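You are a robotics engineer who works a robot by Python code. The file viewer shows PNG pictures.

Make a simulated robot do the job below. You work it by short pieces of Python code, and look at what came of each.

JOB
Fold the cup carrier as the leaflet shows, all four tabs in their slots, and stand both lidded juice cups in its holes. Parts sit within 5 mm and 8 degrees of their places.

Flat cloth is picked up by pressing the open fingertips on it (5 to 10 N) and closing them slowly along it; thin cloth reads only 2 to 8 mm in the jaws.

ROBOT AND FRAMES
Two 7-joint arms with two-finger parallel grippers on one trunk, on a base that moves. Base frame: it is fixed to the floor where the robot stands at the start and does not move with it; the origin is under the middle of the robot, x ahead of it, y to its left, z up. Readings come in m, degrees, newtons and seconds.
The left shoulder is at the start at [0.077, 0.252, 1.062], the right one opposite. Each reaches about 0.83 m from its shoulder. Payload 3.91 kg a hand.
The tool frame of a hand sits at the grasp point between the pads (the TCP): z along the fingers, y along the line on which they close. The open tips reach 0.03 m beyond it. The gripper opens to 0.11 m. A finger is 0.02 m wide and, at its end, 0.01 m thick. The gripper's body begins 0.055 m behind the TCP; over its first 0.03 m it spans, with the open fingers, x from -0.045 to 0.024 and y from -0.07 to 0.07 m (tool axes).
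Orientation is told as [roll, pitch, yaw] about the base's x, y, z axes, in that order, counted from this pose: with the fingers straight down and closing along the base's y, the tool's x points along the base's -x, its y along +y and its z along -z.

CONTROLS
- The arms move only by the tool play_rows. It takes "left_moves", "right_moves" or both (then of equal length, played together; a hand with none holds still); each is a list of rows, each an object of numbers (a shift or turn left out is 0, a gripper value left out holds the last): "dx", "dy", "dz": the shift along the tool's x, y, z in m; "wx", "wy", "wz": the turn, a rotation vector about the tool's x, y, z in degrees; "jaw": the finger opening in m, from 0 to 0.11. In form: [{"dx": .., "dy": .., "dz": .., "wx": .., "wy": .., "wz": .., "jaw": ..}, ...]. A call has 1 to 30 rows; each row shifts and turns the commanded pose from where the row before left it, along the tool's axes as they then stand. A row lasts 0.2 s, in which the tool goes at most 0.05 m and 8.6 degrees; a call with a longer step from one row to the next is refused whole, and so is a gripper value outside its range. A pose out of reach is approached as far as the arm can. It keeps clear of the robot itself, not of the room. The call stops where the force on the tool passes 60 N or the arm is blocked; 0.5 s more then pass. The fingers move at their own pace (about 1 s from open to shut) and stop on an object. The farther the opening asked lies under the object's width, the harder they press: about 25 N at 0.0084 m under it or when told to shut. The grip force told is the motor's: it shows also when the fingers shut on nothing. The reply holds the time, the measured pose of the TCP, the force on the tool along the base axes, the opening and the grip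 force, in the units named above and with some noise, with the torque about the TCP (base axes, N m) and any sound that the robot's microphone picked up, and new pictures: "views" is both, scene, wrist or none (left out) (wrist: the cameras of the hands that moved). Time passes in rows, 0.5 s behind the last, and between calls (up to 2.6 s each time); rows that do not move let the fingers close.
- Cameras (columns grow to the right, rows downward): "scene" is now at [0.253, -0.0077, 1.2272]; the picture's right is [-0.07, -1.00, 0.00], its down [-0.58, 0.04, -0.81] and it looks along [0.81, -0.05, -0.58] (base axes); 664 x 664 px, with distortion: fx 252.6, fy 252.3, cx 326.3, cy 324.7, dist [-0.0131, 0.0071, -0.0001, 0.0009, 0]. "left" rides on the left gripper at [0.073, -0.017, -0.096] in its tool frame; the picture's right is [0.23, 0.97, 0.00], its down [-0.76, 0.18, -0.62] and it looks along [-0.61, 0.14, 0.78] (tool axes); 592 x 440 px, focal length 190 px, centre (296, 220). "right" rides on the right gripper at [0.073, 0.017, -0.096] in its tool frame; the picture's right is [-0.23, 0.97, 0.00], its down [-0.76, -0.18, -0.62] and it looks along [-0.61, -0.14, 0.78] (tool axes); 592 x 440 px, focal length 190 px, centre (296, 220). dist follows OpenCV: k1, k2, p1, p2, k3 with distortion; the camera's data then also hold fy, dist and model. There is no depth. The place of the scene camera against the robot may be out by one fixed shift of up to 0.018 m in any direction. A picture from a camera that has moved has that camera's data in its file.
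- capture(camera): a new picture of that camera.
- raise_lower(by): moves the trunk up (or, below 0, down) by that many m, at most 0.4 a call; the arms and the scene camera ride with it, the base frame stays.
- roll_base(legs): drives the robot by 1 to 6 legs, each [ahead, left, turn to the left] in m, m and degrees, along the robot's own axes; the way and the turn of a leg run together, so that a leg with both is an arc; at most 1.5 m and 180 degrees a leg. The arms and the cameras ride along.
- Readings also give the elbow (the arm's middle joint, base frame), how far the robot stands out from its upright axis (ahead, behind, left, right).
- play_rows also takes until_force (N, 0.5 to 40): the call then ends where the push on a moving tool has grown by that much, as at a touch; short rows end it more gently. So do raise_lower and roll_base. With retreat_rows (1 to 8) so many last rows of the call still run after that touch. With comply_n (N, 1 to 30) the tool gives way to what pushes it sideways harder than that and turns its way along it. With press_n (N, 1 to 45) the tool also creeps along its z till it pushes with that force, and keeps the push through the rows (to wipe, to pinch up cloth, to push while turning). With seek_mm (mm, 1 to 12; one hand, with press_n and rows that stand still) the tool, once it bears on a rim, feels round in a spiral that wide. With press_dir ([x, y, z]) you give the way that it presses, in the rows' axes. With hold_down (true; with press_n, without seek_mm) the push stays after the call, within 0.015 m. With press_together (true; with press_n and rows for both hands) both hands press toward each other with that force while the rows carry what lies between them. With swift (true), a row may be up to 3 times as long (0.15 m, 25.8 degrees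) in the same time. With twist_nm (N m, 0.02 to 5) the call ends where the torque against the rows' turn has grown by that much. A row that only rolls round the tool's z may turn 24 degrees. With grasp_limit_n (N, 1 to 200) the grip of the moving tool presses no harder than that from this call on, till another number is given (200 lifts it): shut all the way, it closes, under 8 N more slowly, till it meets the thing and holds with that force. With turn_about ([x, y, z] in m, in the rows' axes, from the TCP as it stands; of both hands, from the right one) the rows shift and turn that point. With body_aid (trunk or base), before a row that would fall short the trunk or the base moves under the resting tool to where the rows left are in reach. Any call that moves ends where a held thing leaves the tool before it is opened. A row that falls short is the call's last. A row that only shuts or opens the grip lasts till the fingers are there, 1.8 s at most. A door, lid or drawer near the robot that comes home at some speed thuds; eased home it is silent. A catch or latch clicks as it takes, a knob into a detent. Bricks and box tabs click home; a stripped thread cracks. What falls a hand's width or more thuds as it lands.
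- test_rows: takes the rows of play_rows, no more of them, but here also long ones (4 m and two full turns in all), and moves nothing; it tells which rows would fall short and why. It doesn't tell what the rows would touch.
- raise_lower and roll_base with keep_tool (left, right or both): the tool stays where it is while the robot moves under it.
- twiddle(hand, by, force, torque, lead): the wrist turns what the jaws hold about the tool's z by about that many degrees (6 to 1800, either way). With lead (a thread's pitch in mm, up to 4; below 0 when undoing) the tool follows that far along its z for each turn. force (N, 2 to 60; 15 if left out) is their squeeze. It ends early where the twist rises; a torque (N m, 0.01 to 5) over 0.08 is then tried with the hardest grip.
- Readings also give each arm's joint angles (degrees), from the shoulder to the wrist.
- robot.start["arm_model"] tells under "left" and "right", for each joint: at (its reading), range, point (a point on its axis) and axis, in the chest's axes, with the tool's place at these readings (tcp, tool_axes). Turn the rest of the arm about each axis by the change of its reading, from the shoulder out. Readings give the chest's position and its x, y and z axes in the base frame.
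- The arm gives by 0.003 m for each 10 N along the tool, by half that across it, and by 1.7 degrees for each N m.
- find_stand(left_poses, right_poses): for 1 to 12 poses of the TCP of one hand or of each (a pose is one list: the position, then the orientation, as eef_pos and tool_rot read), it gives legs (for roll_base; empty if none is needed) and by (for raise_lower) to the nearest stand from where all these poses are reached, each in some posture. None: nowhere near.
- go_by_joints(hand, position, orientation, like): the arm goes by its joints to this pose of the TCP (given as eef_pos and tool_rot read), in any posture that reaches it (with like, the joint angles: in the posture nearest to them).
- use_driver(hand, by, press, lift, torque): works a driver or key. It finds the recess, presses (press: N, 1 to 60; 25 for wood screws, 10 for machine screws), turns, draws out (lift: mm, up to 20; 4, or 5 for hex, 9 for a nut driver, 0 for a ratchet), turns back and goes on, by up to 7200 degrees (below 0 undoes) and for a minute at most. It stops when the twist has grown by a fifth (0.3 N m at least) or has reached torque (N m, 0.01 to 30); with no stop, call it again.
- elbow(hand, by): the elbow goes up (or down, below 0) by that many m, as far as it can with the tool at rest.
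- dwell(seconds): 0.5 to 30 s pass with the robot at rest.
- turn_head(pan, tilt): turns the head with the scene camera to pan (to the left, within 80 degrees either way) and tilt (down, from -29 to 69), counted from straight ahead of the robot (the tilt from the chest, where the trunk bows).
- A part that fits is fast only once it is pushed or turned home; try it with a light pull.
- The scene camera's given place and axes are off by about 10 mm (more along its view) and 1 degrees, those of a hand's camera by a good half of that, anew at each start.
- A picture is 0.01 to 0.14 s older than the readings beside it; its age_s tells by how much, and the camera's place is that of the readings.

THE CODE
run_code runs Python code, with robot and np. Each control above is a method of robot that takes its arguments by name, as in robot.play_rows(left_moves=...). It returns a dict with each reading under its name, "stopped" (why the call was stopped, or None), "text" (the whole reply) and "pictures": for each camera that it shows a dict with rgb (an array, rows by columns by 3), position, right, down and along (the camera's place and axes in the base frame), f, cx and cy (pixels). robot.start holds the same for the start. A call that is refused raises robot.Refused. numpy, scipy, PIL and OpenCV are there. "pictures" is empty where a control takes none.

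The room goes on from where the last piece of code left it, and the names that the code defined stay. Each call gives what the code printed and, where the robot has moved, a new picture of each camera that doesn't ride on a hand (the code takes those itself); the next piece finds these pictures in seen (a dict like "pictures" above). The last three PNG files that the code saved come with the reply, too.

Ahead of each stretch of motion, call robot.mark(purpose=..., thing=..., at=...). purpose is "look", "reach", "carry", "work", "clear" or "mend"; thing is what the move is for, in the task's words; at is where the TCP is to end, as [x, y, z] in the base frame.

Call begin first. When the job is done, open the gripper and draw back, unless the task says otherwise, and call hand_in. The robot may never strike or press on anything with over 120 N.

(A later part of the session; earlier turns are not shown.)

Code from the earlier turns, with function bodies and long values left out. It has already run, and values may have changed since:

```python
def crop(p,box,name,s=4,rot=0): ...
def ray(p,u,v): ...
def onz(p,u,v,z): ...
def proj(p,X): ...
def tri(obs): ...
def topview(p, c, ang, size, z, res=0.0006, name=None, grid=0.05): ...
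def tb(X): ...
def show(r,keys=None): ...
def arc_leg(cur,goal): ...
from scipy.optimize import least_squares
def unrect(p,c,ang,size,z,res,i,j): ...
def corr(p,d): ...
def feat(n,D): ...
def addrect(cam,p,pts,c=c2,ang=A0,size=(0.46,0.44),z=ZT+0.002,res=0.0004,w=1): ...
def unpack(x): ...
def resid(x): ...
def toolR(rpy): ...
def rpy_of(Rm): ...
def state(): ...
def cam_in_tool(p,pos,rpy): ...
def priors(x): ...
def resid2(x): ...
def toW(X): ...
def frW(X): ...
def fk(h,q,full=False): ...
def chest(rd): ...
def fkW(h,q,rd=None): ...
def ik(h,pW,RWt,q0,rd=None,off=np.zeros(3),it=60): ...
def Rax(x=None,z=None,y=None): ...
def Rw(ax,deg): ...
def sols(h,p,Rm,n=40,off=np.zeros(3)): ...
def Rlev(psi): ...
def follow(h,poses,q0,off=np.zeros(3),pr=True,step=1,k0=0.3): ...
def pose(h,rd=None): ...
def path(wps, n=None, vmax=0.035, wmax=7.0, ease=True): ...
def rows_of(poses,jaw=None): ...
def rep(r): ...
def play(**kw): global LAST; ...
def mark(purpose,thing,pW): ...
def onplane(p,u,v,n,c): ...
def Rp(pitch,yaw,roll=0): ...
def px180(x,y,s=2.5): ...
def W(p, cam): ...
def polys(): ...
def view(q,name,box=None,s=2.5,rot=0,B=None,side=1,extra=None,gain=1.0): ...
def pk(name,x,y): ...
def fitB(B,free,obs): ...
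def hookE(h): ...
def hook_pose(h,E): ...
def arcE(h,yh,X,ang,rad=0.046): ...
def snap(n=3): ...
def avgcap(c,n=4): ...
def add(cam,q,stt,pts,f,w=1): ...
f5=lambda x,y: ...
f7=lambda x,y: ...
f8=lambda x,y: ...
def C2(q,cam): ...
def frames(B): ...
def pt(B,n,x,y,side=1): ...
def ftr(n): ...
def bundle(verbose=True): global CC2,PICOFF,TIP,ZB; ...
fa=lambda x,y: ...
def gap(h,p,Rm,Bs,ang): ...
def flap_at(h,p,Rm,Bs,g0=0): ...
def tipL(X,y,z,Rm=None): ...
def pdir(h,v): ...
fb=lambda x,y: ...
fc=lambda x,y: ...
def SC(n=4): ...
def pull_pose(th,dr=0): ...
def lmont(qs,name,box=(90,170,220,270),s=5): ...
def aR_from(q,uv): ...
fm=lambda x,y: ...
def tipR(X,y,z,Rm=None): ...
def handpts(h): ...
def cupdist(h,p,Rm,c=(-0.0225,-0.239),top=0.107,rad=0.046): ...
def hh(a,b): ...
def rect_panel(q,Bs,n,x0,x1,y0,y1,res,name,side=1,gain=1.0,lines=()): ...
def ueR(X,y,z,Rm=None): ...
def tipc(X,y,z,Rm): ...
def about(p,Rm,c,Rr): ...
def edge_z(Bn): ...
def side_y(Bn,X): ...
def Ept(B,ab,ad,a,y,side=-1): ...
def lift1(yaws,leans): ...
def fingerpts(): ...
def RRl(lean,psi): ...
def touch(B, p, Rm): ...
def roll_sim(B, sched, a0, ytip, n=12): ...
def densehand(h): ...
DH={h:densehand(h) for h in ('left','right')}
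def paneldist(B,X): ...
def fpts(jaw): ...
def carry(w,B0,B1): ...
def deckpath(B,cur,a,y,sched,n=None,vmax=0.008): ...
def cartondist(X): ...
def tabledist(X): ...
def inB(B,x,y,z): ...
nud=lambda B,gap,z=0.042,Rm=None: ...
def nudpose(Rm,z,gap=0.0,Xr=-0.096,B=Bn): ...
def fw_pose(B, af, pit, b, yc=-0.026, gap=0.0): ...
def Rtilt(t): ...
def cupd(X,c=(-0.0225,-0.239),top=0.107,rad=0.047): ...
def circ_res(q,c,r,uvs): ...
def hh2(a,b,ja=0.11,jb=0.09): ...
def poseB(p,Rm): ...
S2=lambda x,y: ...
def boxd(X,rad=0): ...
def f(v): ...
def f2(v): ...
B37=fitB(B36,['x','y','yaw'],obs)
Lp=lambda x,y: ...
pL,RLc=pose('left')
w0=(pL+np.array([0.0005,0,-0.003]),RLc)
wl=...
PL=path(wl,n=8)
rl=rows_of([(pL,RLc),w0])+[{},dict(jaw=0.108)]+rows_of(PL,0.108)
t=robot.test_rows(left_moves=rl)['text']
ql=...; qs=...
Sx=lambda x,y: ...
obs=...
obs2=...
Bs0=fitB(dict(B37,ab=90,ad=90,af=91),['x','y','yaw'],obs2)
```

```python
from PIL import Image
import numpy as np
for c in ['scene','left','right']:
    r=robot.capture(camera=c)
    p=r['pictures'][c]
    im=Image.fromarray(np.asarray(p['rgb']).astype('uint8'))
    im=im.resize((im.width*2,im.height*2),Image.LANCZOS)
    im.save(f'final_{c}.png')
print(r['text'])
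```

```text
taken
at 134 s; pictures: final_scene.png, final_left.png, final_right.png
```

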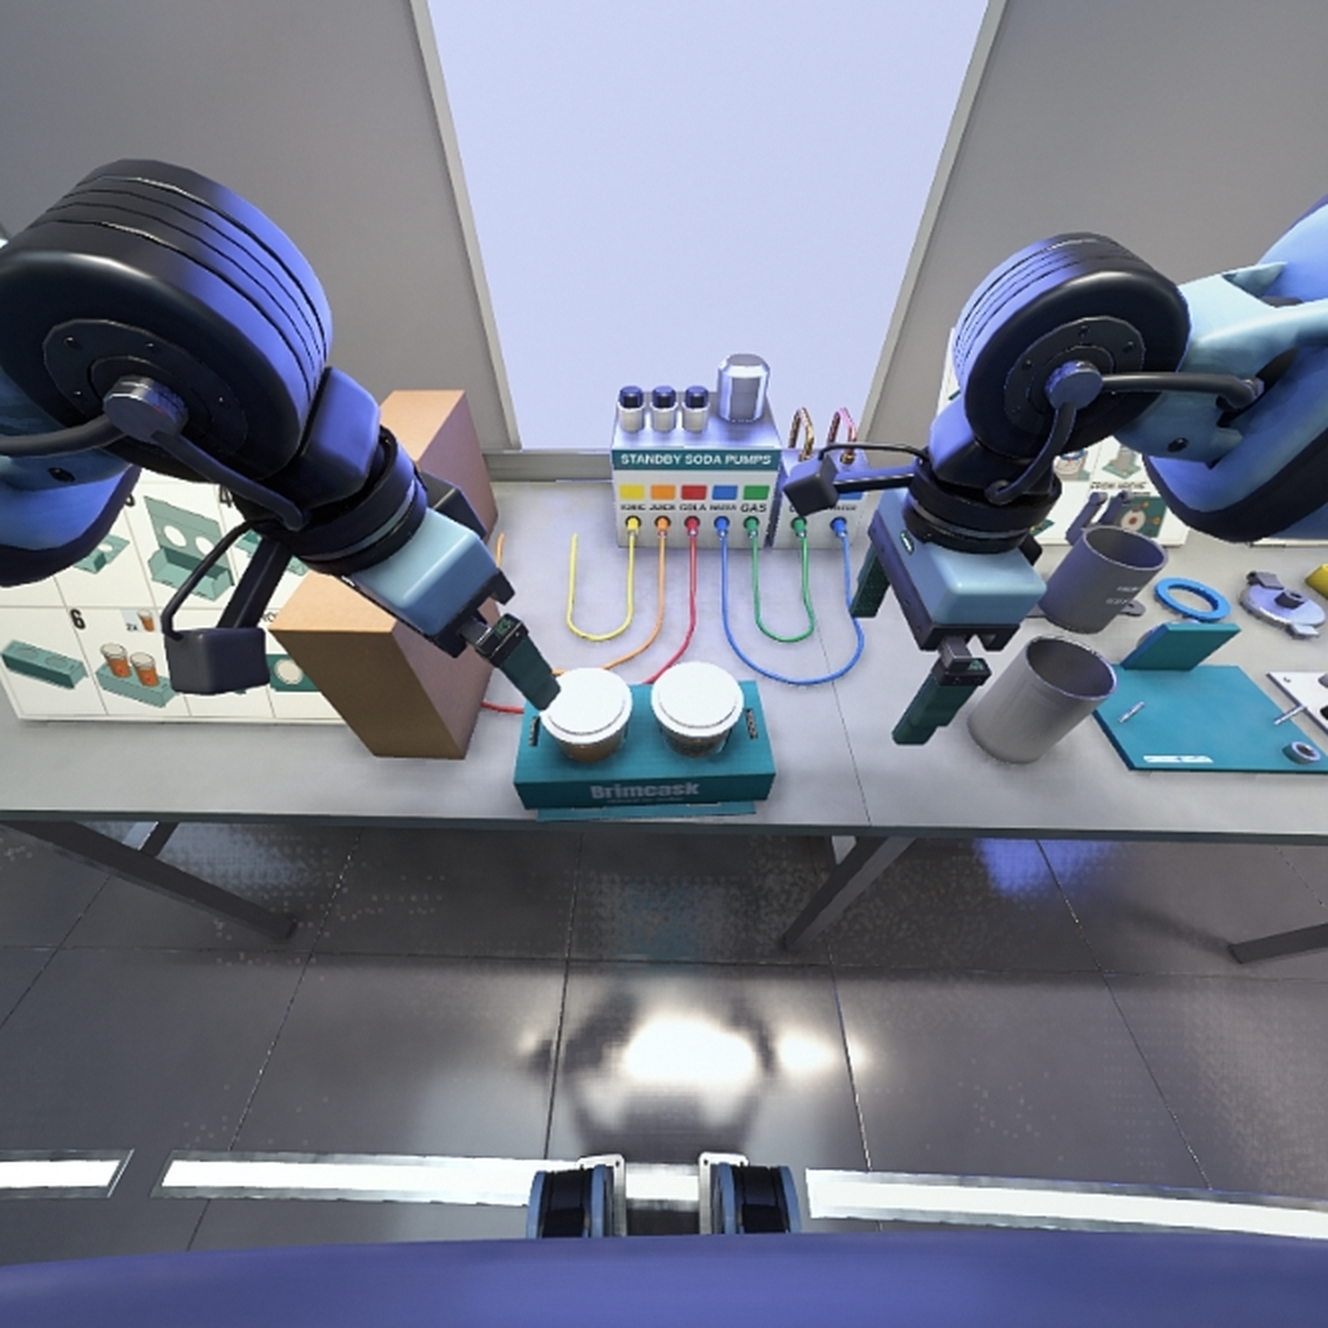

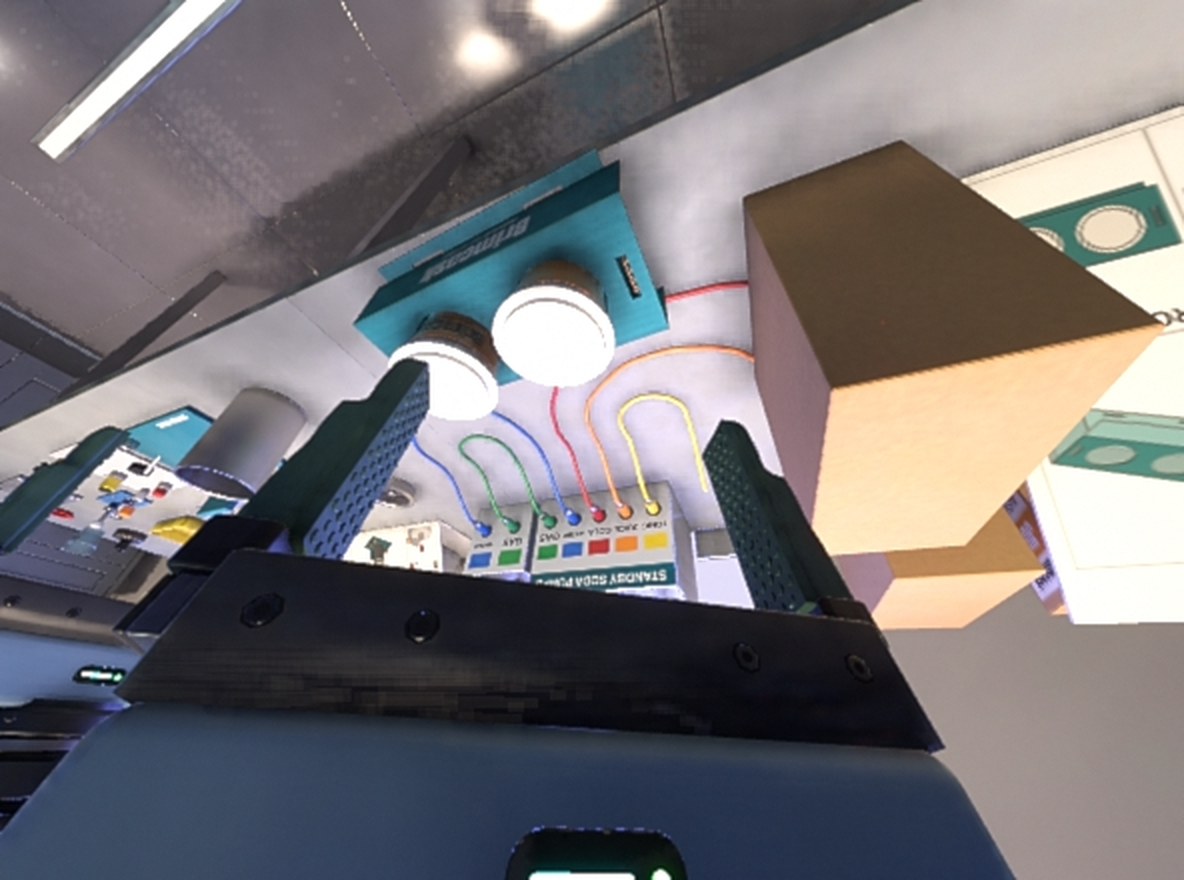

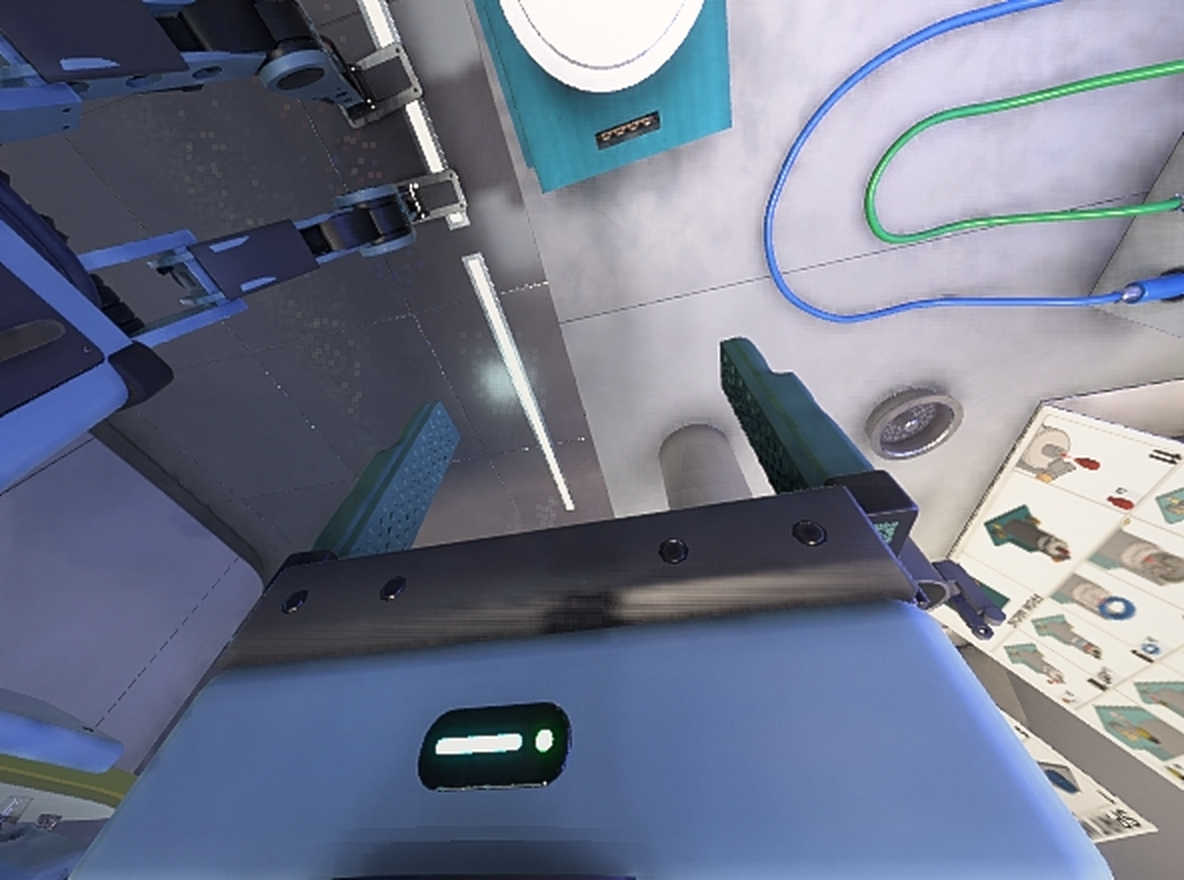

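Request:
hand_in()

```text
Handed in.
```

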